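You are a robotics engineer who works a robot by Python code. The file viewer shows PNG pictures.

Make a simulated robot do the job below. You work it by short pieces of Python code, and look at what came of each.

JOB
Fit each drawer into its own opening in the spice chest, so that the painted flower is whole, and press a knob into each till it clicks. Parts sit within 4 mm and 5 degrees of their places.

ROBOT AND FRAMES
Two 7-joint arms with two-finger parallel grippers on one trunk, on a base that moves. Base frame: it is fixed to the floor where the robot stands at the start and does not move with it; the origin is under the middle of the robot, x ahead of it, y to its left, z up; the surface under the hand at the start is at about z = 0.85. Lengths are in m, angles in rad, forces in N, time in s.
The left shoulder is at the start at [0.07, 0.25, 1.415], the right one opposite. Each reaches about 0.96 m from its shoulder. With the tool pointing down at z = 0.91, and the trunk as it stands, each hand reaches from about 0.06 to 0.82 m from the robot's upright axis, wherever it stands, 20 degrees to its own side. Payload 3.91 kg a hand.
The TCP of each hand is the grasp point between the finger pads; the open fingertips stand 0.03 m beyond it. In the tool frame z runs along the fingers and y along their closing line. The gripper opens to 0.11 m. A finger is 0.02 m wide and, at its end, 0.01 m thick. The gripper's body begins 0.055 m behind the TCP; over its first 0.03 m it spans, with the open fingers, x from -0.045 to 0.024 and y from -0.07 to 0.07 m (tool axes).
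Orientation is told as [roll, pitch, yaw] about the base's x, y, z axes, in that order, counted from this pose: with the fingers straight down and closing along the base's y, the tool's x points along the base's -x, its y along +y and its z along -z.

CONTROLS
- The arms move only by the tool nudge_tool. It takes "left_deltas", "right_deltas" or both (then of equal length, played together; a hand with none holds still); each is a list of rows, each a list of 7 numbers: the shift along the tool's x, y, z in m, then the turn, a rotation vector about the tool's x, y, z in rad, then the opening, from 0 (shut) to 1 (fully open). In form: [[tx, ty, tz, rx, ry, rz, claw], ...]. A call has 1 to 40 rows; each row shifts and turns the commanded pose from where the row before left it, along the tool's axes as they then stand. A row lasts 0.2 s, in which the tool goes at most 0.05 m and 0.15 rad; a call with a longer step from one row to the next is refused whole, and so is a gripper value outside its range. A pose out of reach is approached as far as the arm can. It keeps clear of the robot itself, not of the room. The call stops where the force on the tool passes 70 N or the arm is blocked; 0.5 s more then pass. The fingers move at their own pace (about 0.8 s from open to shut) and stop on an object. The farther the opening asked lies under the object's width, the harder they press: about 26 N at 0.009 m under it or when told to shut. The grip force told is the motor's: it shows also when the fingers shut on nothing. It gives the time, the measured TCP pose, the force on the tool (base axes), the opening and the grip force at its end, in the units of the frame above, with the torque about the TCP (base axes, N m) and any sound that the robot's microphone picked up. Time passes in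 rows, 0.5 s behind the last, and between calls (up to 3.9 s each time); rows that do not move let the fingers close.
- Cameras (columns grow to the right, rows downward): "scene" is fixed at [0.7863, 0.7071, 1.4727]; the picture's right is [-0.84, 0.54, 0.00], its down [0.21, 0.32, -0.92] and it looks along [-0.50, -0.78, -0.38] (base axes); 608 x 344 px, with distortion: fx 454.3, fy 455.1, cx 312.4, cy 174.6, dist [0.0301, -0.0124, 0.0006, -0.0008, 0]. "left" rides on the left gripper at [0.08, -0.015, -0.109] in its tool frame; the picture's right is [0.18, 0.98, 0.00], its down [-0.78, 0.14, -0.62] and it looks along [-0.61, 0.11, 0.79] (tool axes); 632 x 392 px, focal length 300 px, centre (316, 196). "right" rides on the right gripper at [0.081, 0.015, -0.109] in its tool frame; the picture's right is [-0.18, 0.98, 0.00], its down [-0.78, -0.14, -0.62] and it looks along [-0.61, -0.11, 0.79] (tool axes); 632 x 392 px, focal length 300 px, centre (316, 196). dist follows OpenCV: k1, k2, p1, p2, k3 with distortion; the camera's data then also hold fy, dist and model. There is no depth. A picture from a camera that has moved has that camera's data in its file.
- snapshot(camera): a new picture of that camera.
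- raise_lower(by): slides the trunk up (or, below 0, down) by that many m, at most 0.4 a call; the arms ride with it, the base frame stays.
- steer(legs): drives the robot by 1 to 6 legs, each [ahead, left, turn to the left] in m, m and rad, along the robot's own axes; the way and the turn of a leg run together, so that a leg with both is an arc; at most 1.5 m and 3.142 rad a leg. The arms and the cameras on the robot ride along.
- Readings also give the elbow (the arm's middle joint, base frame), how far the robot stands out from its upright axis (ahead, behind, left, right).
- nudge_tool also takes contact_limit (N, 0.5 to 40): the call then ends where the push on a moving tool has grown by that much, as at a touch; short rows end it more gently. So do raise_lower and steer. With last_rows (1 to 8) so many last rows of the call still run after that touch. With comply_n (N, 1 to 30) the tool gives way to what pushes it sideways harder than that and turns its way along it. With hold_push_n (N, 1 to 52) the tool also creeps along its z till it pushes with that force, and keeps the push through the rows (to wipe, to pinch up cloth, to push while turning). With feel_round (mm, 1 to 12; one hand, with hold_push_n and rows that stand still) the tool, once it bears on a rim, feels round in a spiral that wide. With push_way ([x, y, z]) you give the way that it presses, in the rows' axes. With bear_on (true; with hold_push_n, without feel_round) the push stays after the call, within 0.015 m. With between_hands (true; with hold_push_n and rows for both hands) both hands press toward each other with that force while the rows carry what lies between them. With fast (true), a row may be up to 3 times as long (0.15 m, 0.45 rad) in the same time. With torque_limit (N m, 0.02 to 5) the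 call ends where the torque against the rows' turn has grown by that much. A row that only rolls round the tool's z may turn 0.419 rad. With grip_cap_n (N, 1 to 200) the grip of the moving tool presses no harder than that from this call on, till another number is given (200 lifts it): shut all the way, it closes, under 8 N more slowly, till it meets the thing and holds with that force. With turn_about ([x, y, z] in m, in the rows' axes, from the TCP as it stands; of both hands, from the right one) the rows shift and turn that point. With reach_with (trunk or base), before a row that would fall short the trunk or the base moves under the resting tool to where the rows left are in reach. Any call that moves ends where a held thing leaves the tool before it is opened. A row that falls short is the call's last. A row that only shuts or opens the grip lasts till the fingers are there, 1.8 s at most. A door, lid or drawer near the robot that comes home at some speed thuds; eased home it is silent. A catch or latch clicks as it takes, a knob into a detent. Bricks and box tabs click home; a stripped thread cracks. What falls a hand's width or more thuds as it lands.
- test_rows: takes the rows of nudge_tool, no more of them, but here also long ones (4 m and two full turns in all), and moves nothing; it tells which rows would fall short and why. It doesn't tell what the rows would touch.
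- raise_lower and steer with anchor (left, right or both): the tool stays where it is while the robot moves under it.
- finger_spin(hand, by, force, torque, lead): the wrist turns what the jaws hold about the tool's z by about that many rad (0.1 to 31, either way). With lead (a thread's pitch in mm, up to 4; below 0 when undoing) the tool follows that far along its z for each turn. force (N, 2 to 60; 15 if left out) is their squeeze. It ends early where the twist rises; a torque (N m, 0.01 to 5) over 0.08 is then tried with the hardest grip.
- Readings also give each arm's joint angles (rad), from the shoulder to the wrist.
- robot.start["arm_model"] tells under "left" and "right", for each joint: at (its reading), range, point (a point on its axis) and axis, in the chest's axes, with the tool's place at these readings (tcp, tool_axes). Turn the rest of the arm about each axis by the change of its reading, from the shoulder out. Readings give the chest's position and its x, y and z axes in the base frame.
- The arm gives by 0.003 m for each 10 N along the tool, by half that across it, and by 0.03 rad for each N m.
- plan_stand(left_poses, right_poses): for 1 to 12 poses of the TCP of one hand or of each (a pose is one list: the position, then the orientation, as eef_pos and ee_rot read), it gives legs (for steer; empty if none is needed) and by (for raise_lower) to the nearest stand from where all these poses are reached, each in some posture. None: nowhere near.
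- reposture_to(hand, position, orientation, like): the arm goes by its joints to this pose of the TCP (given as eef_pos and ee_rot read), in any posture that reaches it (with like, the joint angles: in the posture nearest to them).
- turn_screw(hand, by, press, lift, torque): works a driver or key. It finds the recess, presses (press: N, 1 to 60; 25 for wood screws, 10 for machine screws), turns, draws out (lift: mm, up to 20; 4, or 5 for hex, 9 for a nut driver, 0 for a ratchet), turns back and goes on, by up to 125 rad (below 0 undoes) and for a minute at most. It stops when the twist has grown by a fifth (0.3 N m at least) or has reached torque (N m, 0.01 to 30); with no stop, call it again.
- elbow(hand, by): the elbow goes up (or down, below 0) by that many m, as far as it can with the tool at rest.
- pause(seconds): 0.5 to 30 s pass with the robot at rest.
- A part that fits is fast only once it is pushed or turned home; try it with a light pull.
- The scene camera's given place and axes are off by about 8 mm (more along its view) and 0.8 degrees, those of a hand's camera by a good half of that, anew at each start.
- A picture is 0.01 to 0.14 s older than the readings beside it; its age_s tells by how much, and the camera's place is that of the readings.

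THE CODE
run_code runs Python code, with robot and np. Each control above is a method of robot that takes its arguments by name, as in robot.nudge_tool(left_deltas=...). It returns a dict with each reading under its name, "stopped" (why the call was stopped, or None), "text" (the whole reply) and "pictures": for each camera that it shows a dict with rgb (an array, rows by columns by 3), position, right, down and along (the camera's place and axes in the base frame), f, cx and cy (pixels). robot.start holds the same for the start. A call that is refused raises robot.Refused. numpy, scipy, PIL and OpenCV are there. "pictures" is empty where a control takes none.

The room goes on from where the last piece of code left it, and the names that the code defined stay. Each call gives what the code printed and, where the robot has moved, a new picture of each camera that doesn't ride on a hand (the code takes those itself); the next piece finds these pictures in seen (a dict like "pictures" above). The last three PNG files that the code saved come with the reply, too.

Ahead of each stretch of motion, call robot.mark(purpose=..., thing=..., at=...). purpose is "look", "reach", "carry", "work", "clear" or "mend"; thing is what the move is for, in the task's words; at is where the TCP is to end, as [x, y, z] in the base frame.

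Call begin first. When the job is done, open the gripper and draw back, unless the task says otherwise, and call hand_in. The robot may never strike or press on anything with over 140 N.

Request:
begin()

```text
The code runs in /workdir/runs/start0.
time: 0.0
left_eef_pos: [0.5001, -0.0288, 1.3324]
left_ee_rot: [-0.001, 0.0, -0.001]
left_force: [0.3, 0.0, 0.3]
left_ft_torque: [-0.02, 0.03, -0.04]
left_finger_gap: 0.11
left_gripper_force: 0.1
left_joint angles: [1.747, 0.278, -1.489, 1.772, -1.381, 1.662, -1.632]
left_elbow: [0.4545, 0.3372, 1.4852]
right_eef_pos: [0.404, -0.4412, 1.2573]
right_ee_rot: [0.001, 0.002, 0.0]
right_force: [0.3, 0.6, -0.3]
right_ft_torque: [-0.01, 0.01, 0.03]
right_finger_gap: 0.1103
right_gripper_force: 0.0
right_joint angles: [0.63, 1.531, -0.503, 2.211, -1.522, 1.691, -2.477]
right_elbow: [0.0967, -0.648, 1.4068]
trunk travel left (down, up): [-0.85, 0.09]
robot x, y, heading: [-0.0015, 0.0022, 0.0]
stands out: [0.545, 0.29, 0.399, 0.726]
chest position: [0.0049, -0.0024, 1.4146]
chest axes: [[1.0, 0.0, -0.0032], [0.0, 1.0, 0.0017], [0.0032, -0.0017, 1.0]]
at 0 s; pictures: scene
```

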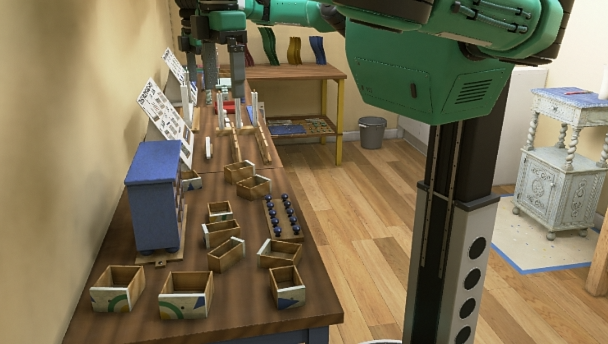

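```python
from PIL import Image
import cv2
print(robot.start.keys())
def save(p,name,scale=1):
    im=Image.fromarray(p['rgb'].astype(np.uint8))
    if scale!=1: im=im.resize((int(im.width*scale),int(im.height*scale)),Image.LANCZOS)
    im.save(name)
S={}
for c in ['scene','left','right']:
    r=robot.snapshot(camera=c)
    p=r['pictures'][c]; S[c]=p
    print(c,{k:v for k,v in p.items() if k!='rgb'})
    save(p,c+'0.png',2)
print(r.keys())
print(robot.start['arm_model'])
```

```text
dict_keys(['stopped', 'text', 'time', 'left_eef_pos', 'left_ee_rot', 'left_force', 'left_ft_torque', 'left_finger_gap', 'left_gripper_force', 'left_joint angles', 'left_elbow', 'right_eef_pos', 'right_ee_rot', 'right_force', 'right_ft_torque', 'right_finger_gap', 'right_gripper_force', 'right_joint angles', 'right_elbow', 'trunk travel left (down, up)', 'robot x, y, heading', 'stands out', 'chest position', 'chest axes', 'pictures', 'arm_model'])
scene {'position': array([0.7863, 0.7071, 1.4727]), 'right': array([-0.844 ,  0.5363,  0.    ]), 'down': array([ 0.2053,  0.3231, -0.9238]), 'along': array([-0.4955, -0.7797, -0.3828]), 'f': 454.3, 'cx': 312.4, 'cy': 174.6, 'fy': 455.1, 'dist': array([ 0.0301, -0.0124,  0.0006, -0.0008,  0.    ]), 'model': 'radial', 'age_s': 0.022}
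left {'position': array([ 0.4197, -0.0422,  1.44  ]), 'right': array([-1.797e-01,  9.837e-01,  7.000e-04]), 'down': array([0.7753, 0.1412, 0.6155]), 'along': array([ 0.6054,  0.1111, -0.7881]), 'f': 300.5, 'cx': 316.0, 'cy': 196.0, 'age_s': 0.044}
right {'position': array([ 0.3245, -0.4265,  1.3675]), 'right': array([1.776e-01, 9.841e-01, 5.000e-04]), 'down': array([ 0.7755, -0.1403,  0.6155]), 'along': array([ 0.6058, -0.1089, -0.7881]), 'f': 300.5, 'cx': 316.0, 'cy': 196.0, 'age_s': 0.036}
dict_keys(['stopped', 'text', 'taken', 'pictures'])
{'left': {'at': [1.74795, 0.27681, -1.48929, 1.77151, -1.38003, 1.66155, -1.63101], 'range': [[-1.15192, 2.96706], [-0.40143, 2.56563], [-2.56563, 2.56563], [0.03491, 2.51327], [-2.86234, 2.86234], [-2.00713, 2.00713], [-3.00197, 3.00197]], 'point': [[0.0654, 0.1768, 0.0002], [0.0654, 0.2524, 0.0001], [0.179, 0.2852, 0.0208], [0.449, 0.3427, 0.0716], [0.4757, 0.2265, 0.0865], [0.4907, -0.0235, 0.1101], [0.491, -0.0237, 0.0551]], 'axis': [[0.0, -1.0, 0.0017], [-0.1793, 0.0017, 0.9838], [-0.9463, -0.2736, -0.1721], [0.2006, -0.08, -0.9764], [-0.0597, 0.9938, -0.0937], [0.9982, 0.0605, 0.006], [-0.0062, 0.0027, 1.0]], 'slides': [False, False, False, False, False, False, False], 'tcp': [0.4919, -0.024, -0.0799], 'tool_axes': [[-1.0, -0.0003, -0.0062], [-0.0003, 1.0, -0.0027], [0.0062, -0.0027, -1.0]]}, 'right': {'at': [0.62919, 1.53048, -0.50265, 2.21133, -1.52263, 1.6907, -2.47662], 'range': [[-1.15192, 2.96706], [-0.40143, 2.56563], [-2.56563, 2.56563], [0.03491, 2.51327], [-2.86234, 2.86234], [-2.00713, 2.00713], [-3.00197, 3.00197]], 'point': [[0.0654, -0.172, 0.0008], [0.0654, -0.2476, 0.001], [0.0683, -0.3675, -0.0027], [0.0948, -0.6469, -0.0087], [0.1994, -0.5901, 0.0068], [0.3958, -0.4359, 0.0376], [0.3961, -0.436, -0.0174]], 'axis':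 [[0.0, -1.0, 0.0017], [-0.8066, -0.001, -0.5911], [0.0238, -0.9992, -0.0308], [-0.1289, -0.0336, 0.9911], [0.7806, 0.6129, 0.1223], [-0.6171, 0.7869, -0.0051], [0.0053, -0.0024, -1.0]], 'slides': [False, False, False, False, False, False, False], 'tcp': [0.3968, -0.4364, -0.1524], 'tool_axes': [[-1.0, -0.0001, -0.0053], [0.0, 1.0, -0.0024], [0.0053, -0.0024, -1.0]]}}
at 0 s; pictures: scene0.png, left0.png, right0.png
```

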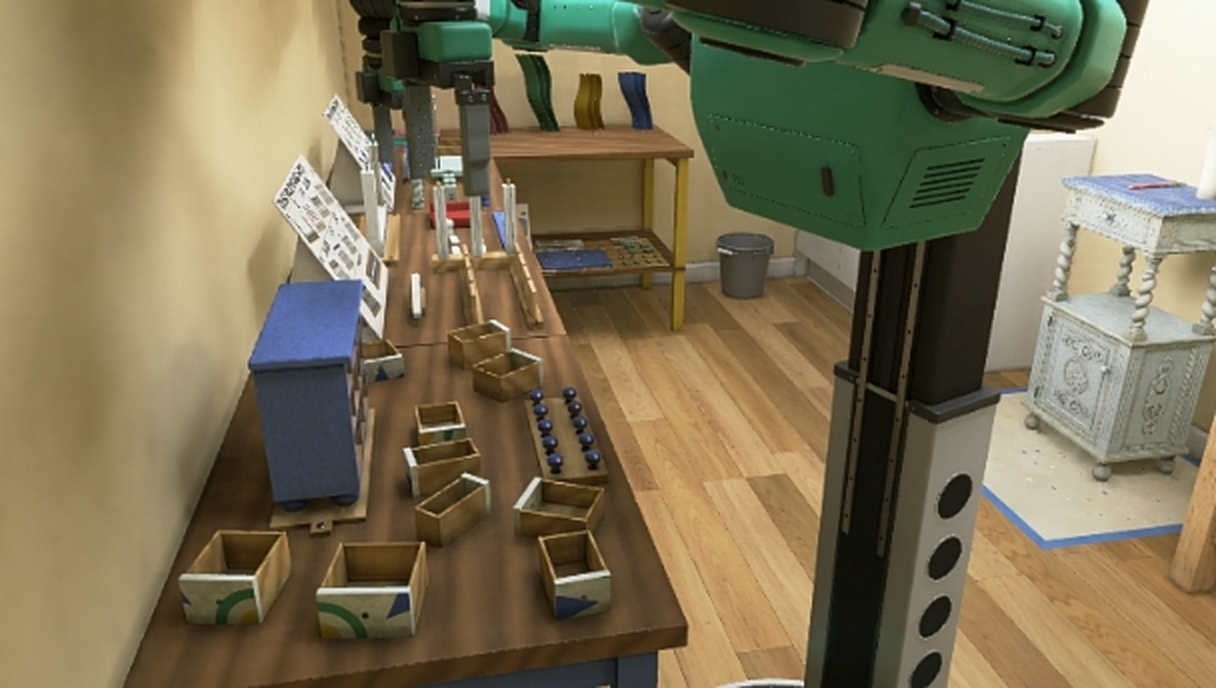

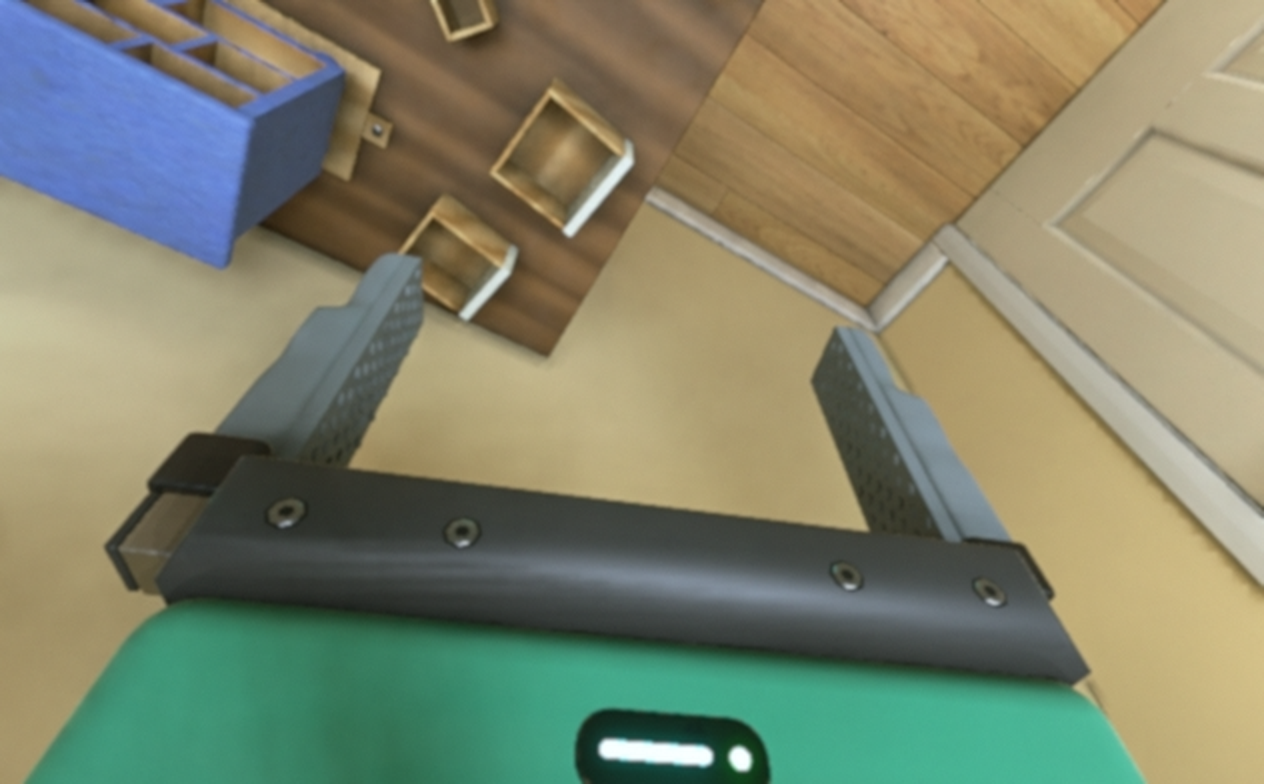

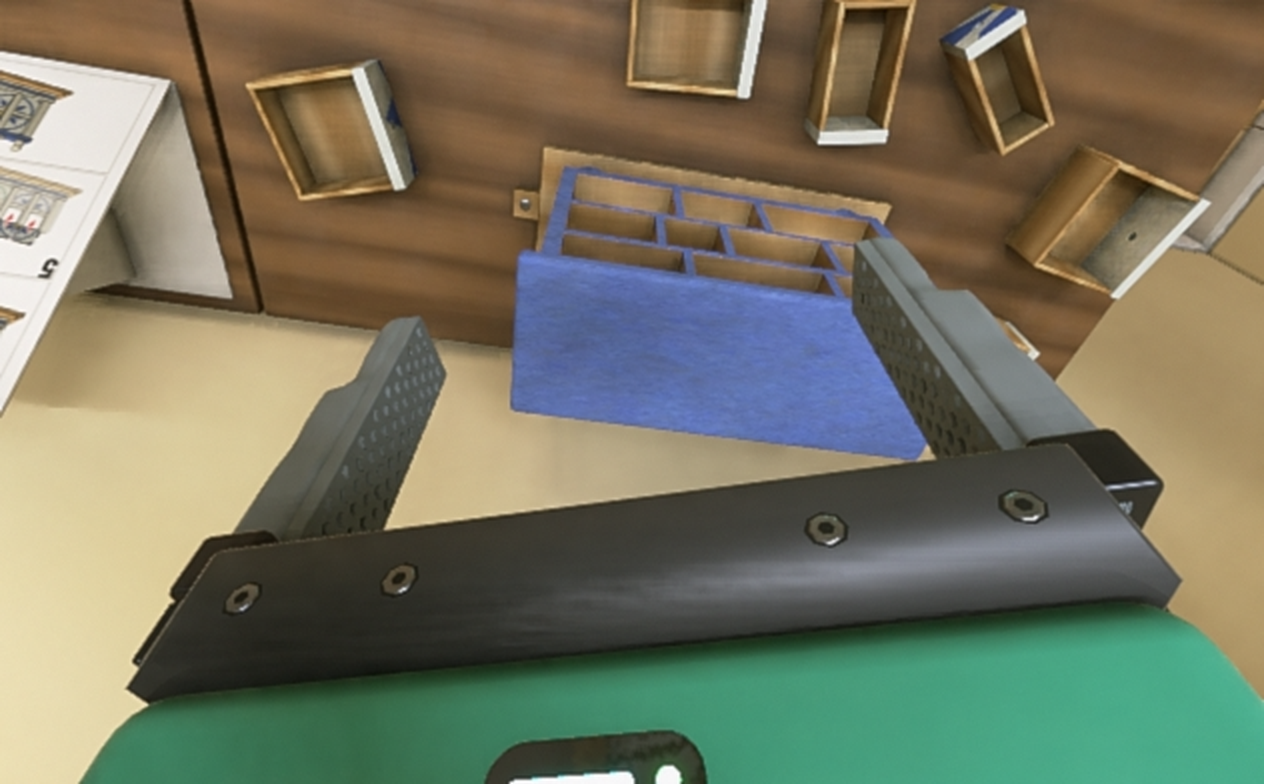

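```python
from scipy.spatial.transform import Rotation as Rot
def proj(p,P):
    P=np.asarray(P,float); d=P-p['position']
    x=d@p['right']; y=d@p['down']; z=d@p['along']
    z=np.where(z>1e-4,z,np.nan)
    a=x/z;b=y/z
    if 'dist' in p:
        k1,k2,p1,p2,k3=p['dist']; r2=a*a+b*b; s=1+k1*r2+k2*r2*r2+k3*r2**3
        a,b=a*s+2*p1*a*b+p2*(r2+2*a*a), b*s+p1*(r2+2*b*b)+2*p2*a*b
    return np.stack([p['cx']+p['f']*a,p['cy']+p.get('fy',p['f'])*b],-1)
def ray(p,u,v):
    a=(u-p['cx'])/p['f']; b=(v-p['cy'])/p.get('fy',p['f'])
    if 'dist' in p:
        q=cv2.undistortPoints(np.array([[[a,b]]],float),np.eye(3),np.array(p['dist']))[0,0]; a,b=q
    d=a*p['right']+b*p['down']+p['along']
    return d/np.linalg.norm(d)
def onz(p,u,v,z):
    d=ray(p,u,v); t=(z-p['position'][2])/d[2]; return p['position']+t*d
def warp(p,O,ex,ey,w,h,res):
    # O: top-left
    jj,ii=np.meshgrid(np.arange(int(w/res)),np.arange(int(h/res)))
    P=np.array(O)+jj[...,None]*res*np.array(ex)+ii[...,None]*res*np.array(ey)
    uv=np.nan_to_num(proj(p,P),nan=-100).astype(np.float32)
    return cv2.remap(p['rgb'].astype(np.uint8),uv[...,0],uv[...,1],cv2.INTER_CUBIC)
def top(p,z=0.85,x1=1.0,y1=0.4,w=1.4,h=0.9,res=0.001):
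    im=warp(p,[x1,y1,z],[0,-1,0],[-1,0,0],w,h,res).copy()
    for x in np.arange(np.ceil((x1-h)*10)/10,x1,0.1):
        i=int((x1-x)/res); cv2.line(im,(0,i),(im.shape[1],i),(255,255,0),1); cv2.putText(im,'%.1f'%x,(2,i-2),0,0.5,(255,0,0),1)
    for y in np.arange(np.ceil((y1-w)*10)/10,y1,0.1):
        j=int((y1-y)/res); cv2.line(im,(j,0),(j,im.shape[0]),(255,255,0),1); cv2.putText(im,'%.1f'%y,(j+2,14),0,0.5,(255,0,0),1)
    return im
for c in S: Image.fromarray(top(S[c])).save('top_'+c+'.png')
```

```text
at 0 s; pictures: top_scene.png, top_left.png, top_right.png
```

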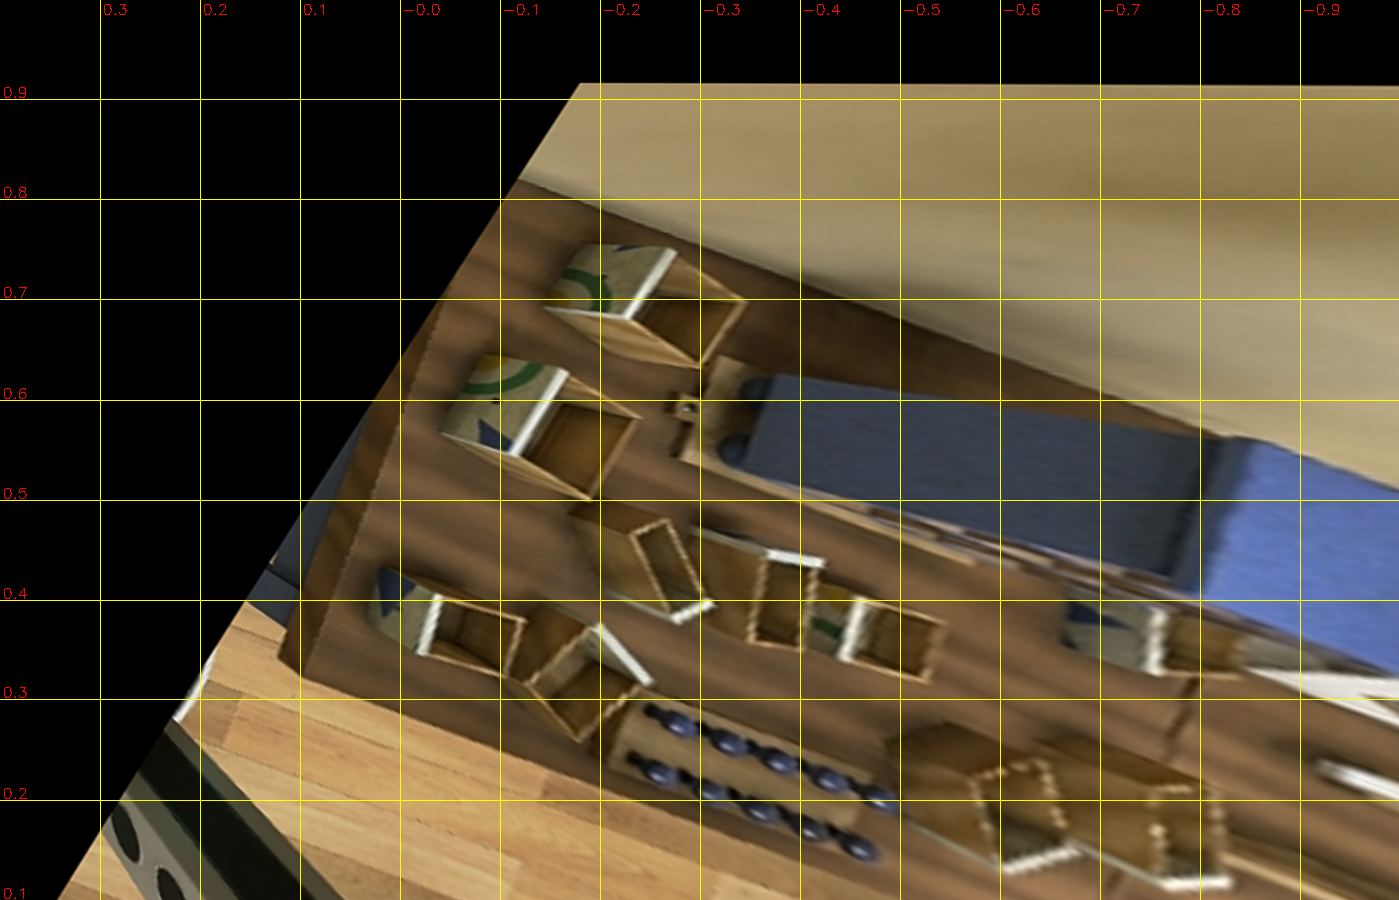

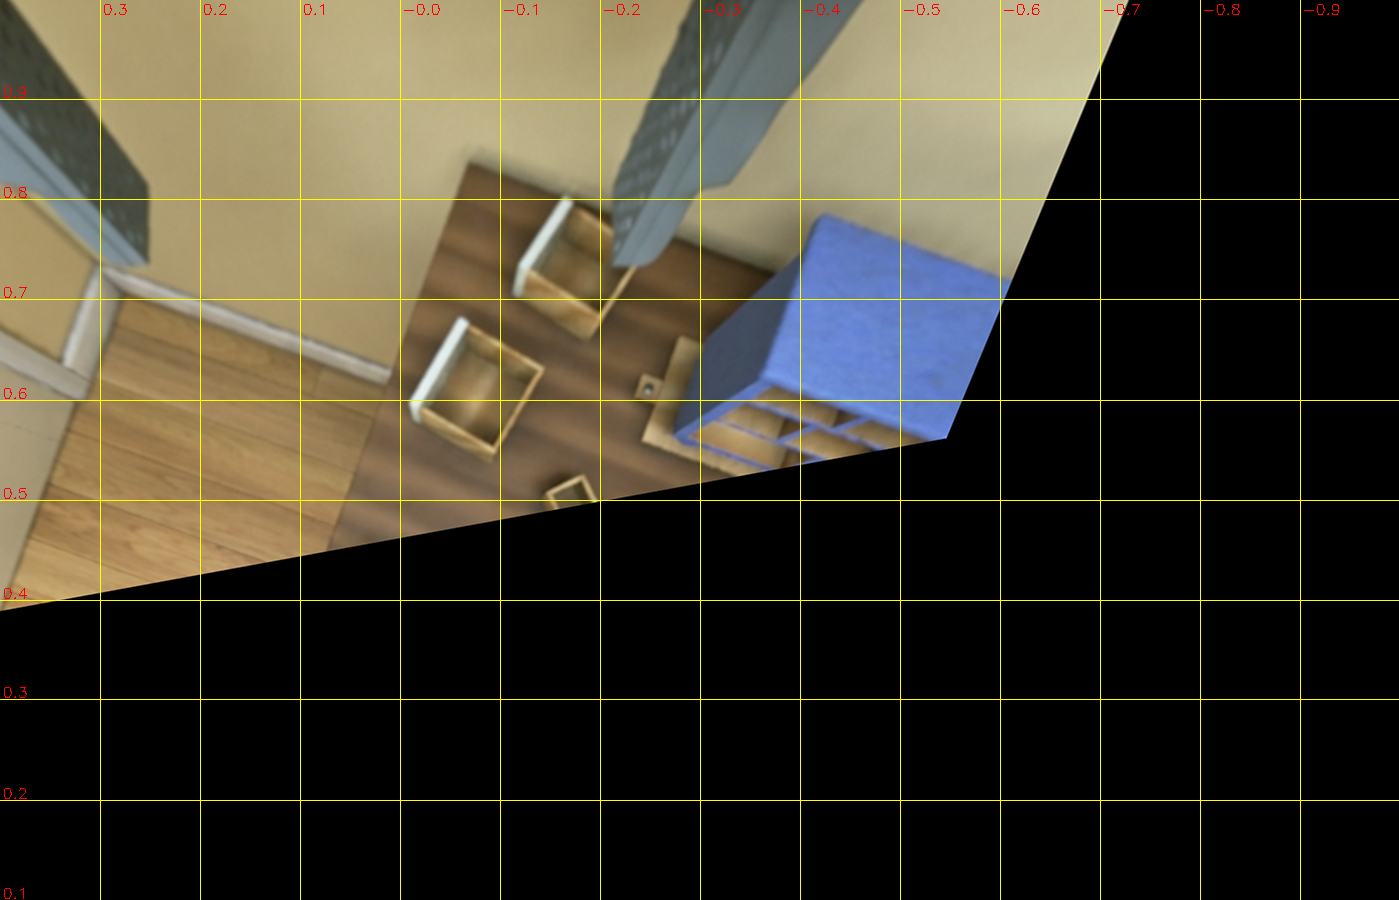

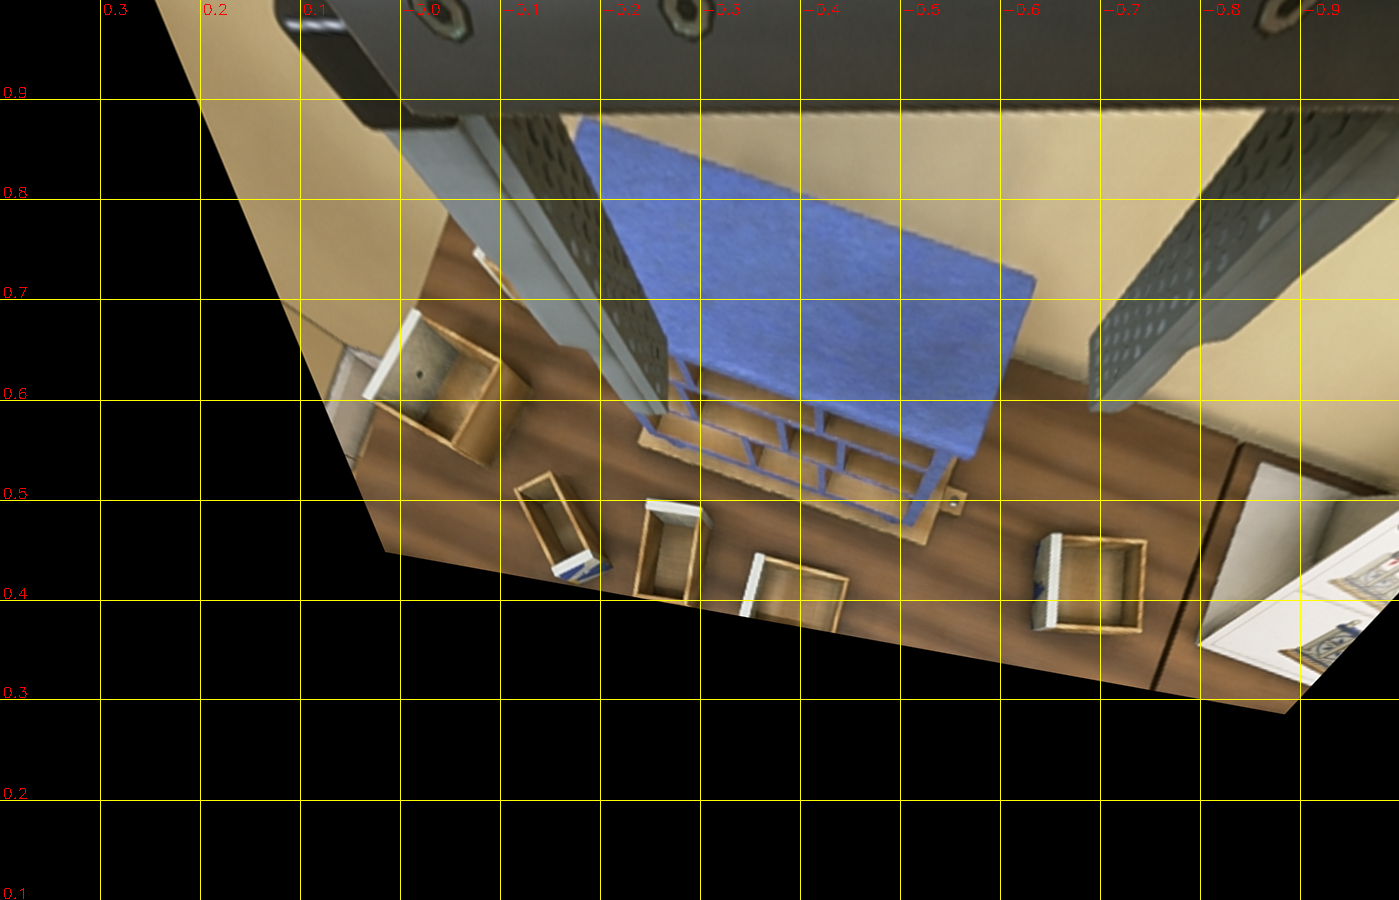

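```python
def crop(p,box,name,s=6,rot=False,grid=True):
    x0,y0,x1,y1=box
    im=cv2.resize(p['rgb'].astype(np.uint8)[y0:y1,x0:x1],None,fx=s,fy=s,interpolation=cv2.INTER_CUBIC)
    if grid:
        st=10 if s>=5 else 20
        for x in range((x0//st+1)*st,x1,st):
            j=int((x-x0+0.5)*s); cv2.line(im,(j,0),(j,6),(255,0,0),1); cv2.putText(im,str(x),(j-12,18),0,0.4,(255,0,0),1)
        for y in range((y0//st+1)*st,y1,st):
            i=int((y-y0+0.5)*s); cv2.line(im,(0,i),(6,i),(255,0,0),1); cv2.putText(im,str(y),(8,i+4),0,0.4,(255,0,0),1)
    if rot: im=im[::-1,::-1]
    Image.fromarray(np.ascontiguousarray(im)).save(name)
crop(S['scene'],(80,130,330,335),'a.png',6)
crop(S['right'],(240,0,480,240),'b.png',6)
crop(S['scene'],(150,0,400,130),'c.png',6)
```

```text
at 0 s; pictures: a.png, b.png, c.png
```

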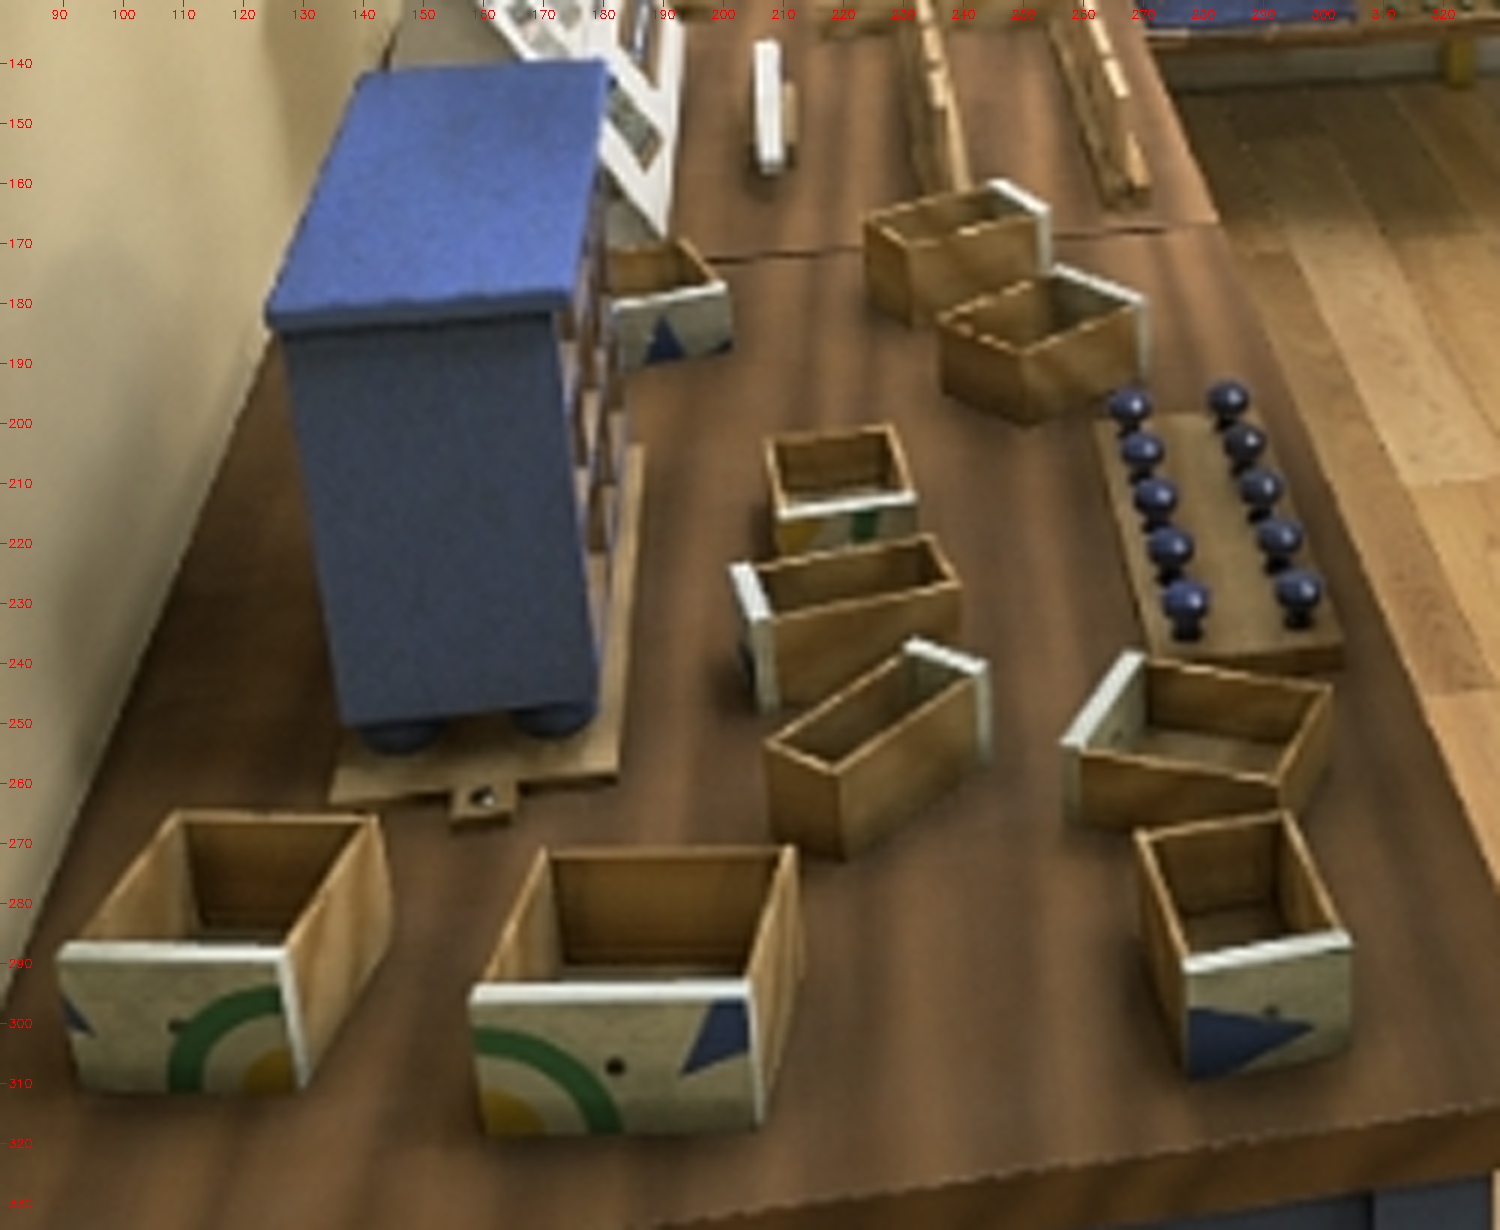

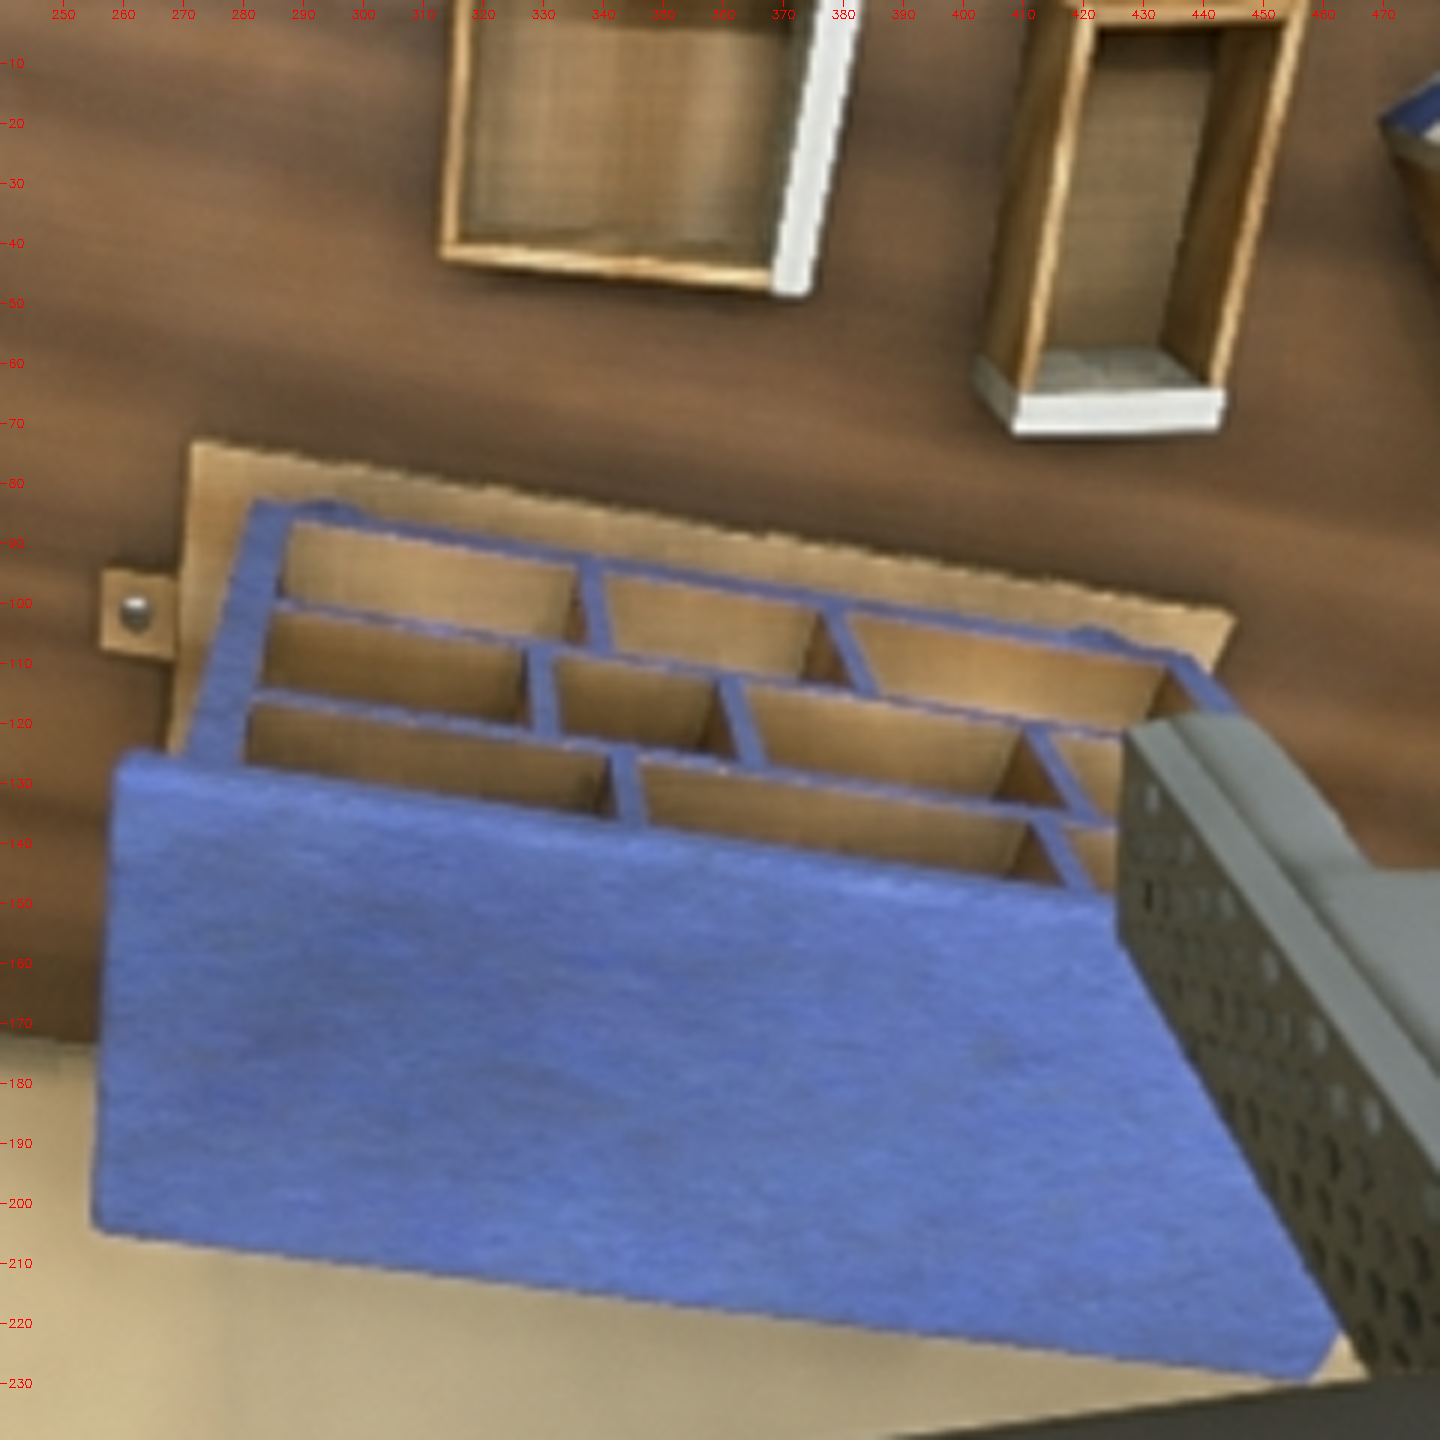

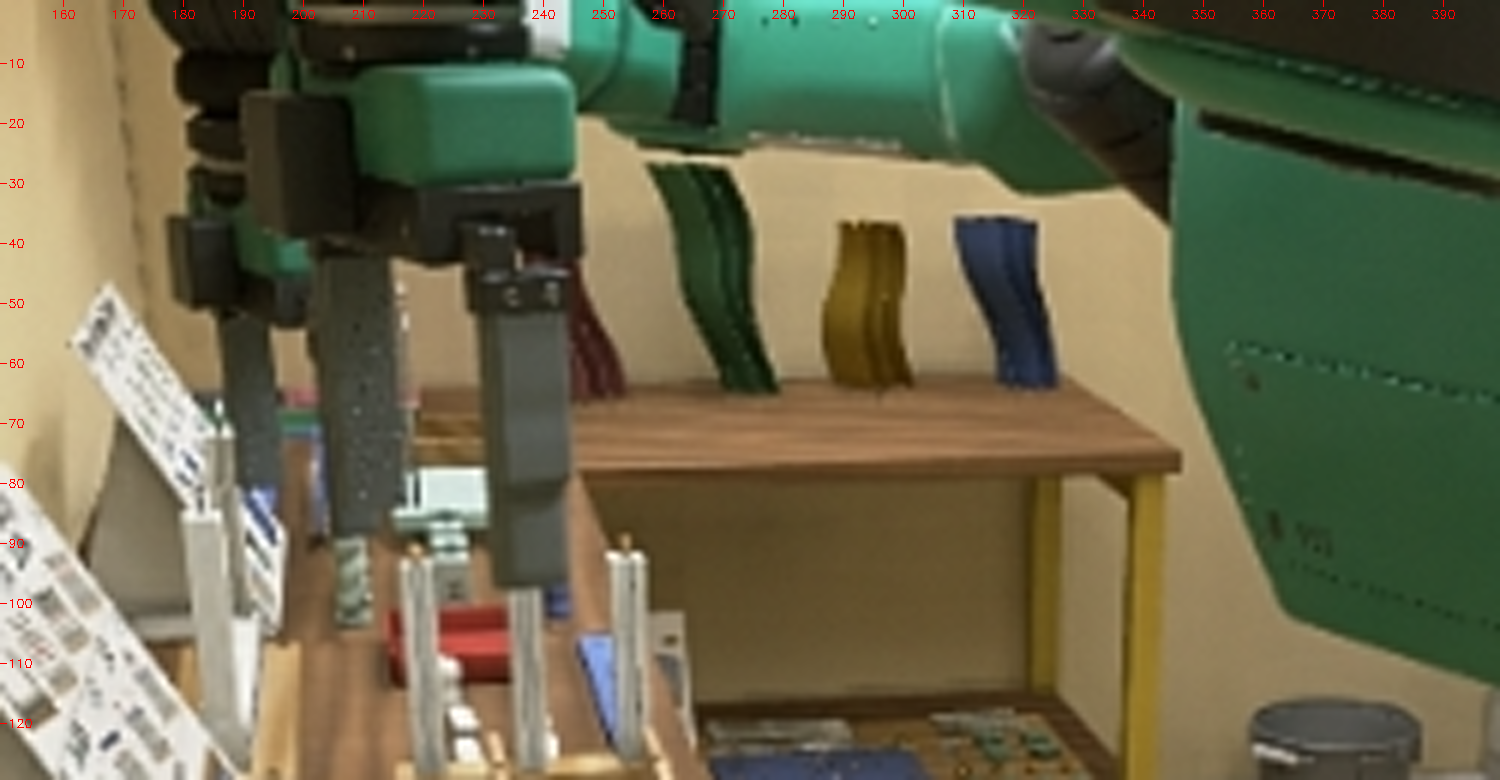

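```python
crop(S['right'],(390,0,632,200),'a.png',6)
crop(S['left'],(90,0,340,190),'b.png',6)
crop(S['right'],(80,0,280,160),'c.png',6)
```

```text
at 0 s; pictures: a.png, b.png, c.png
```

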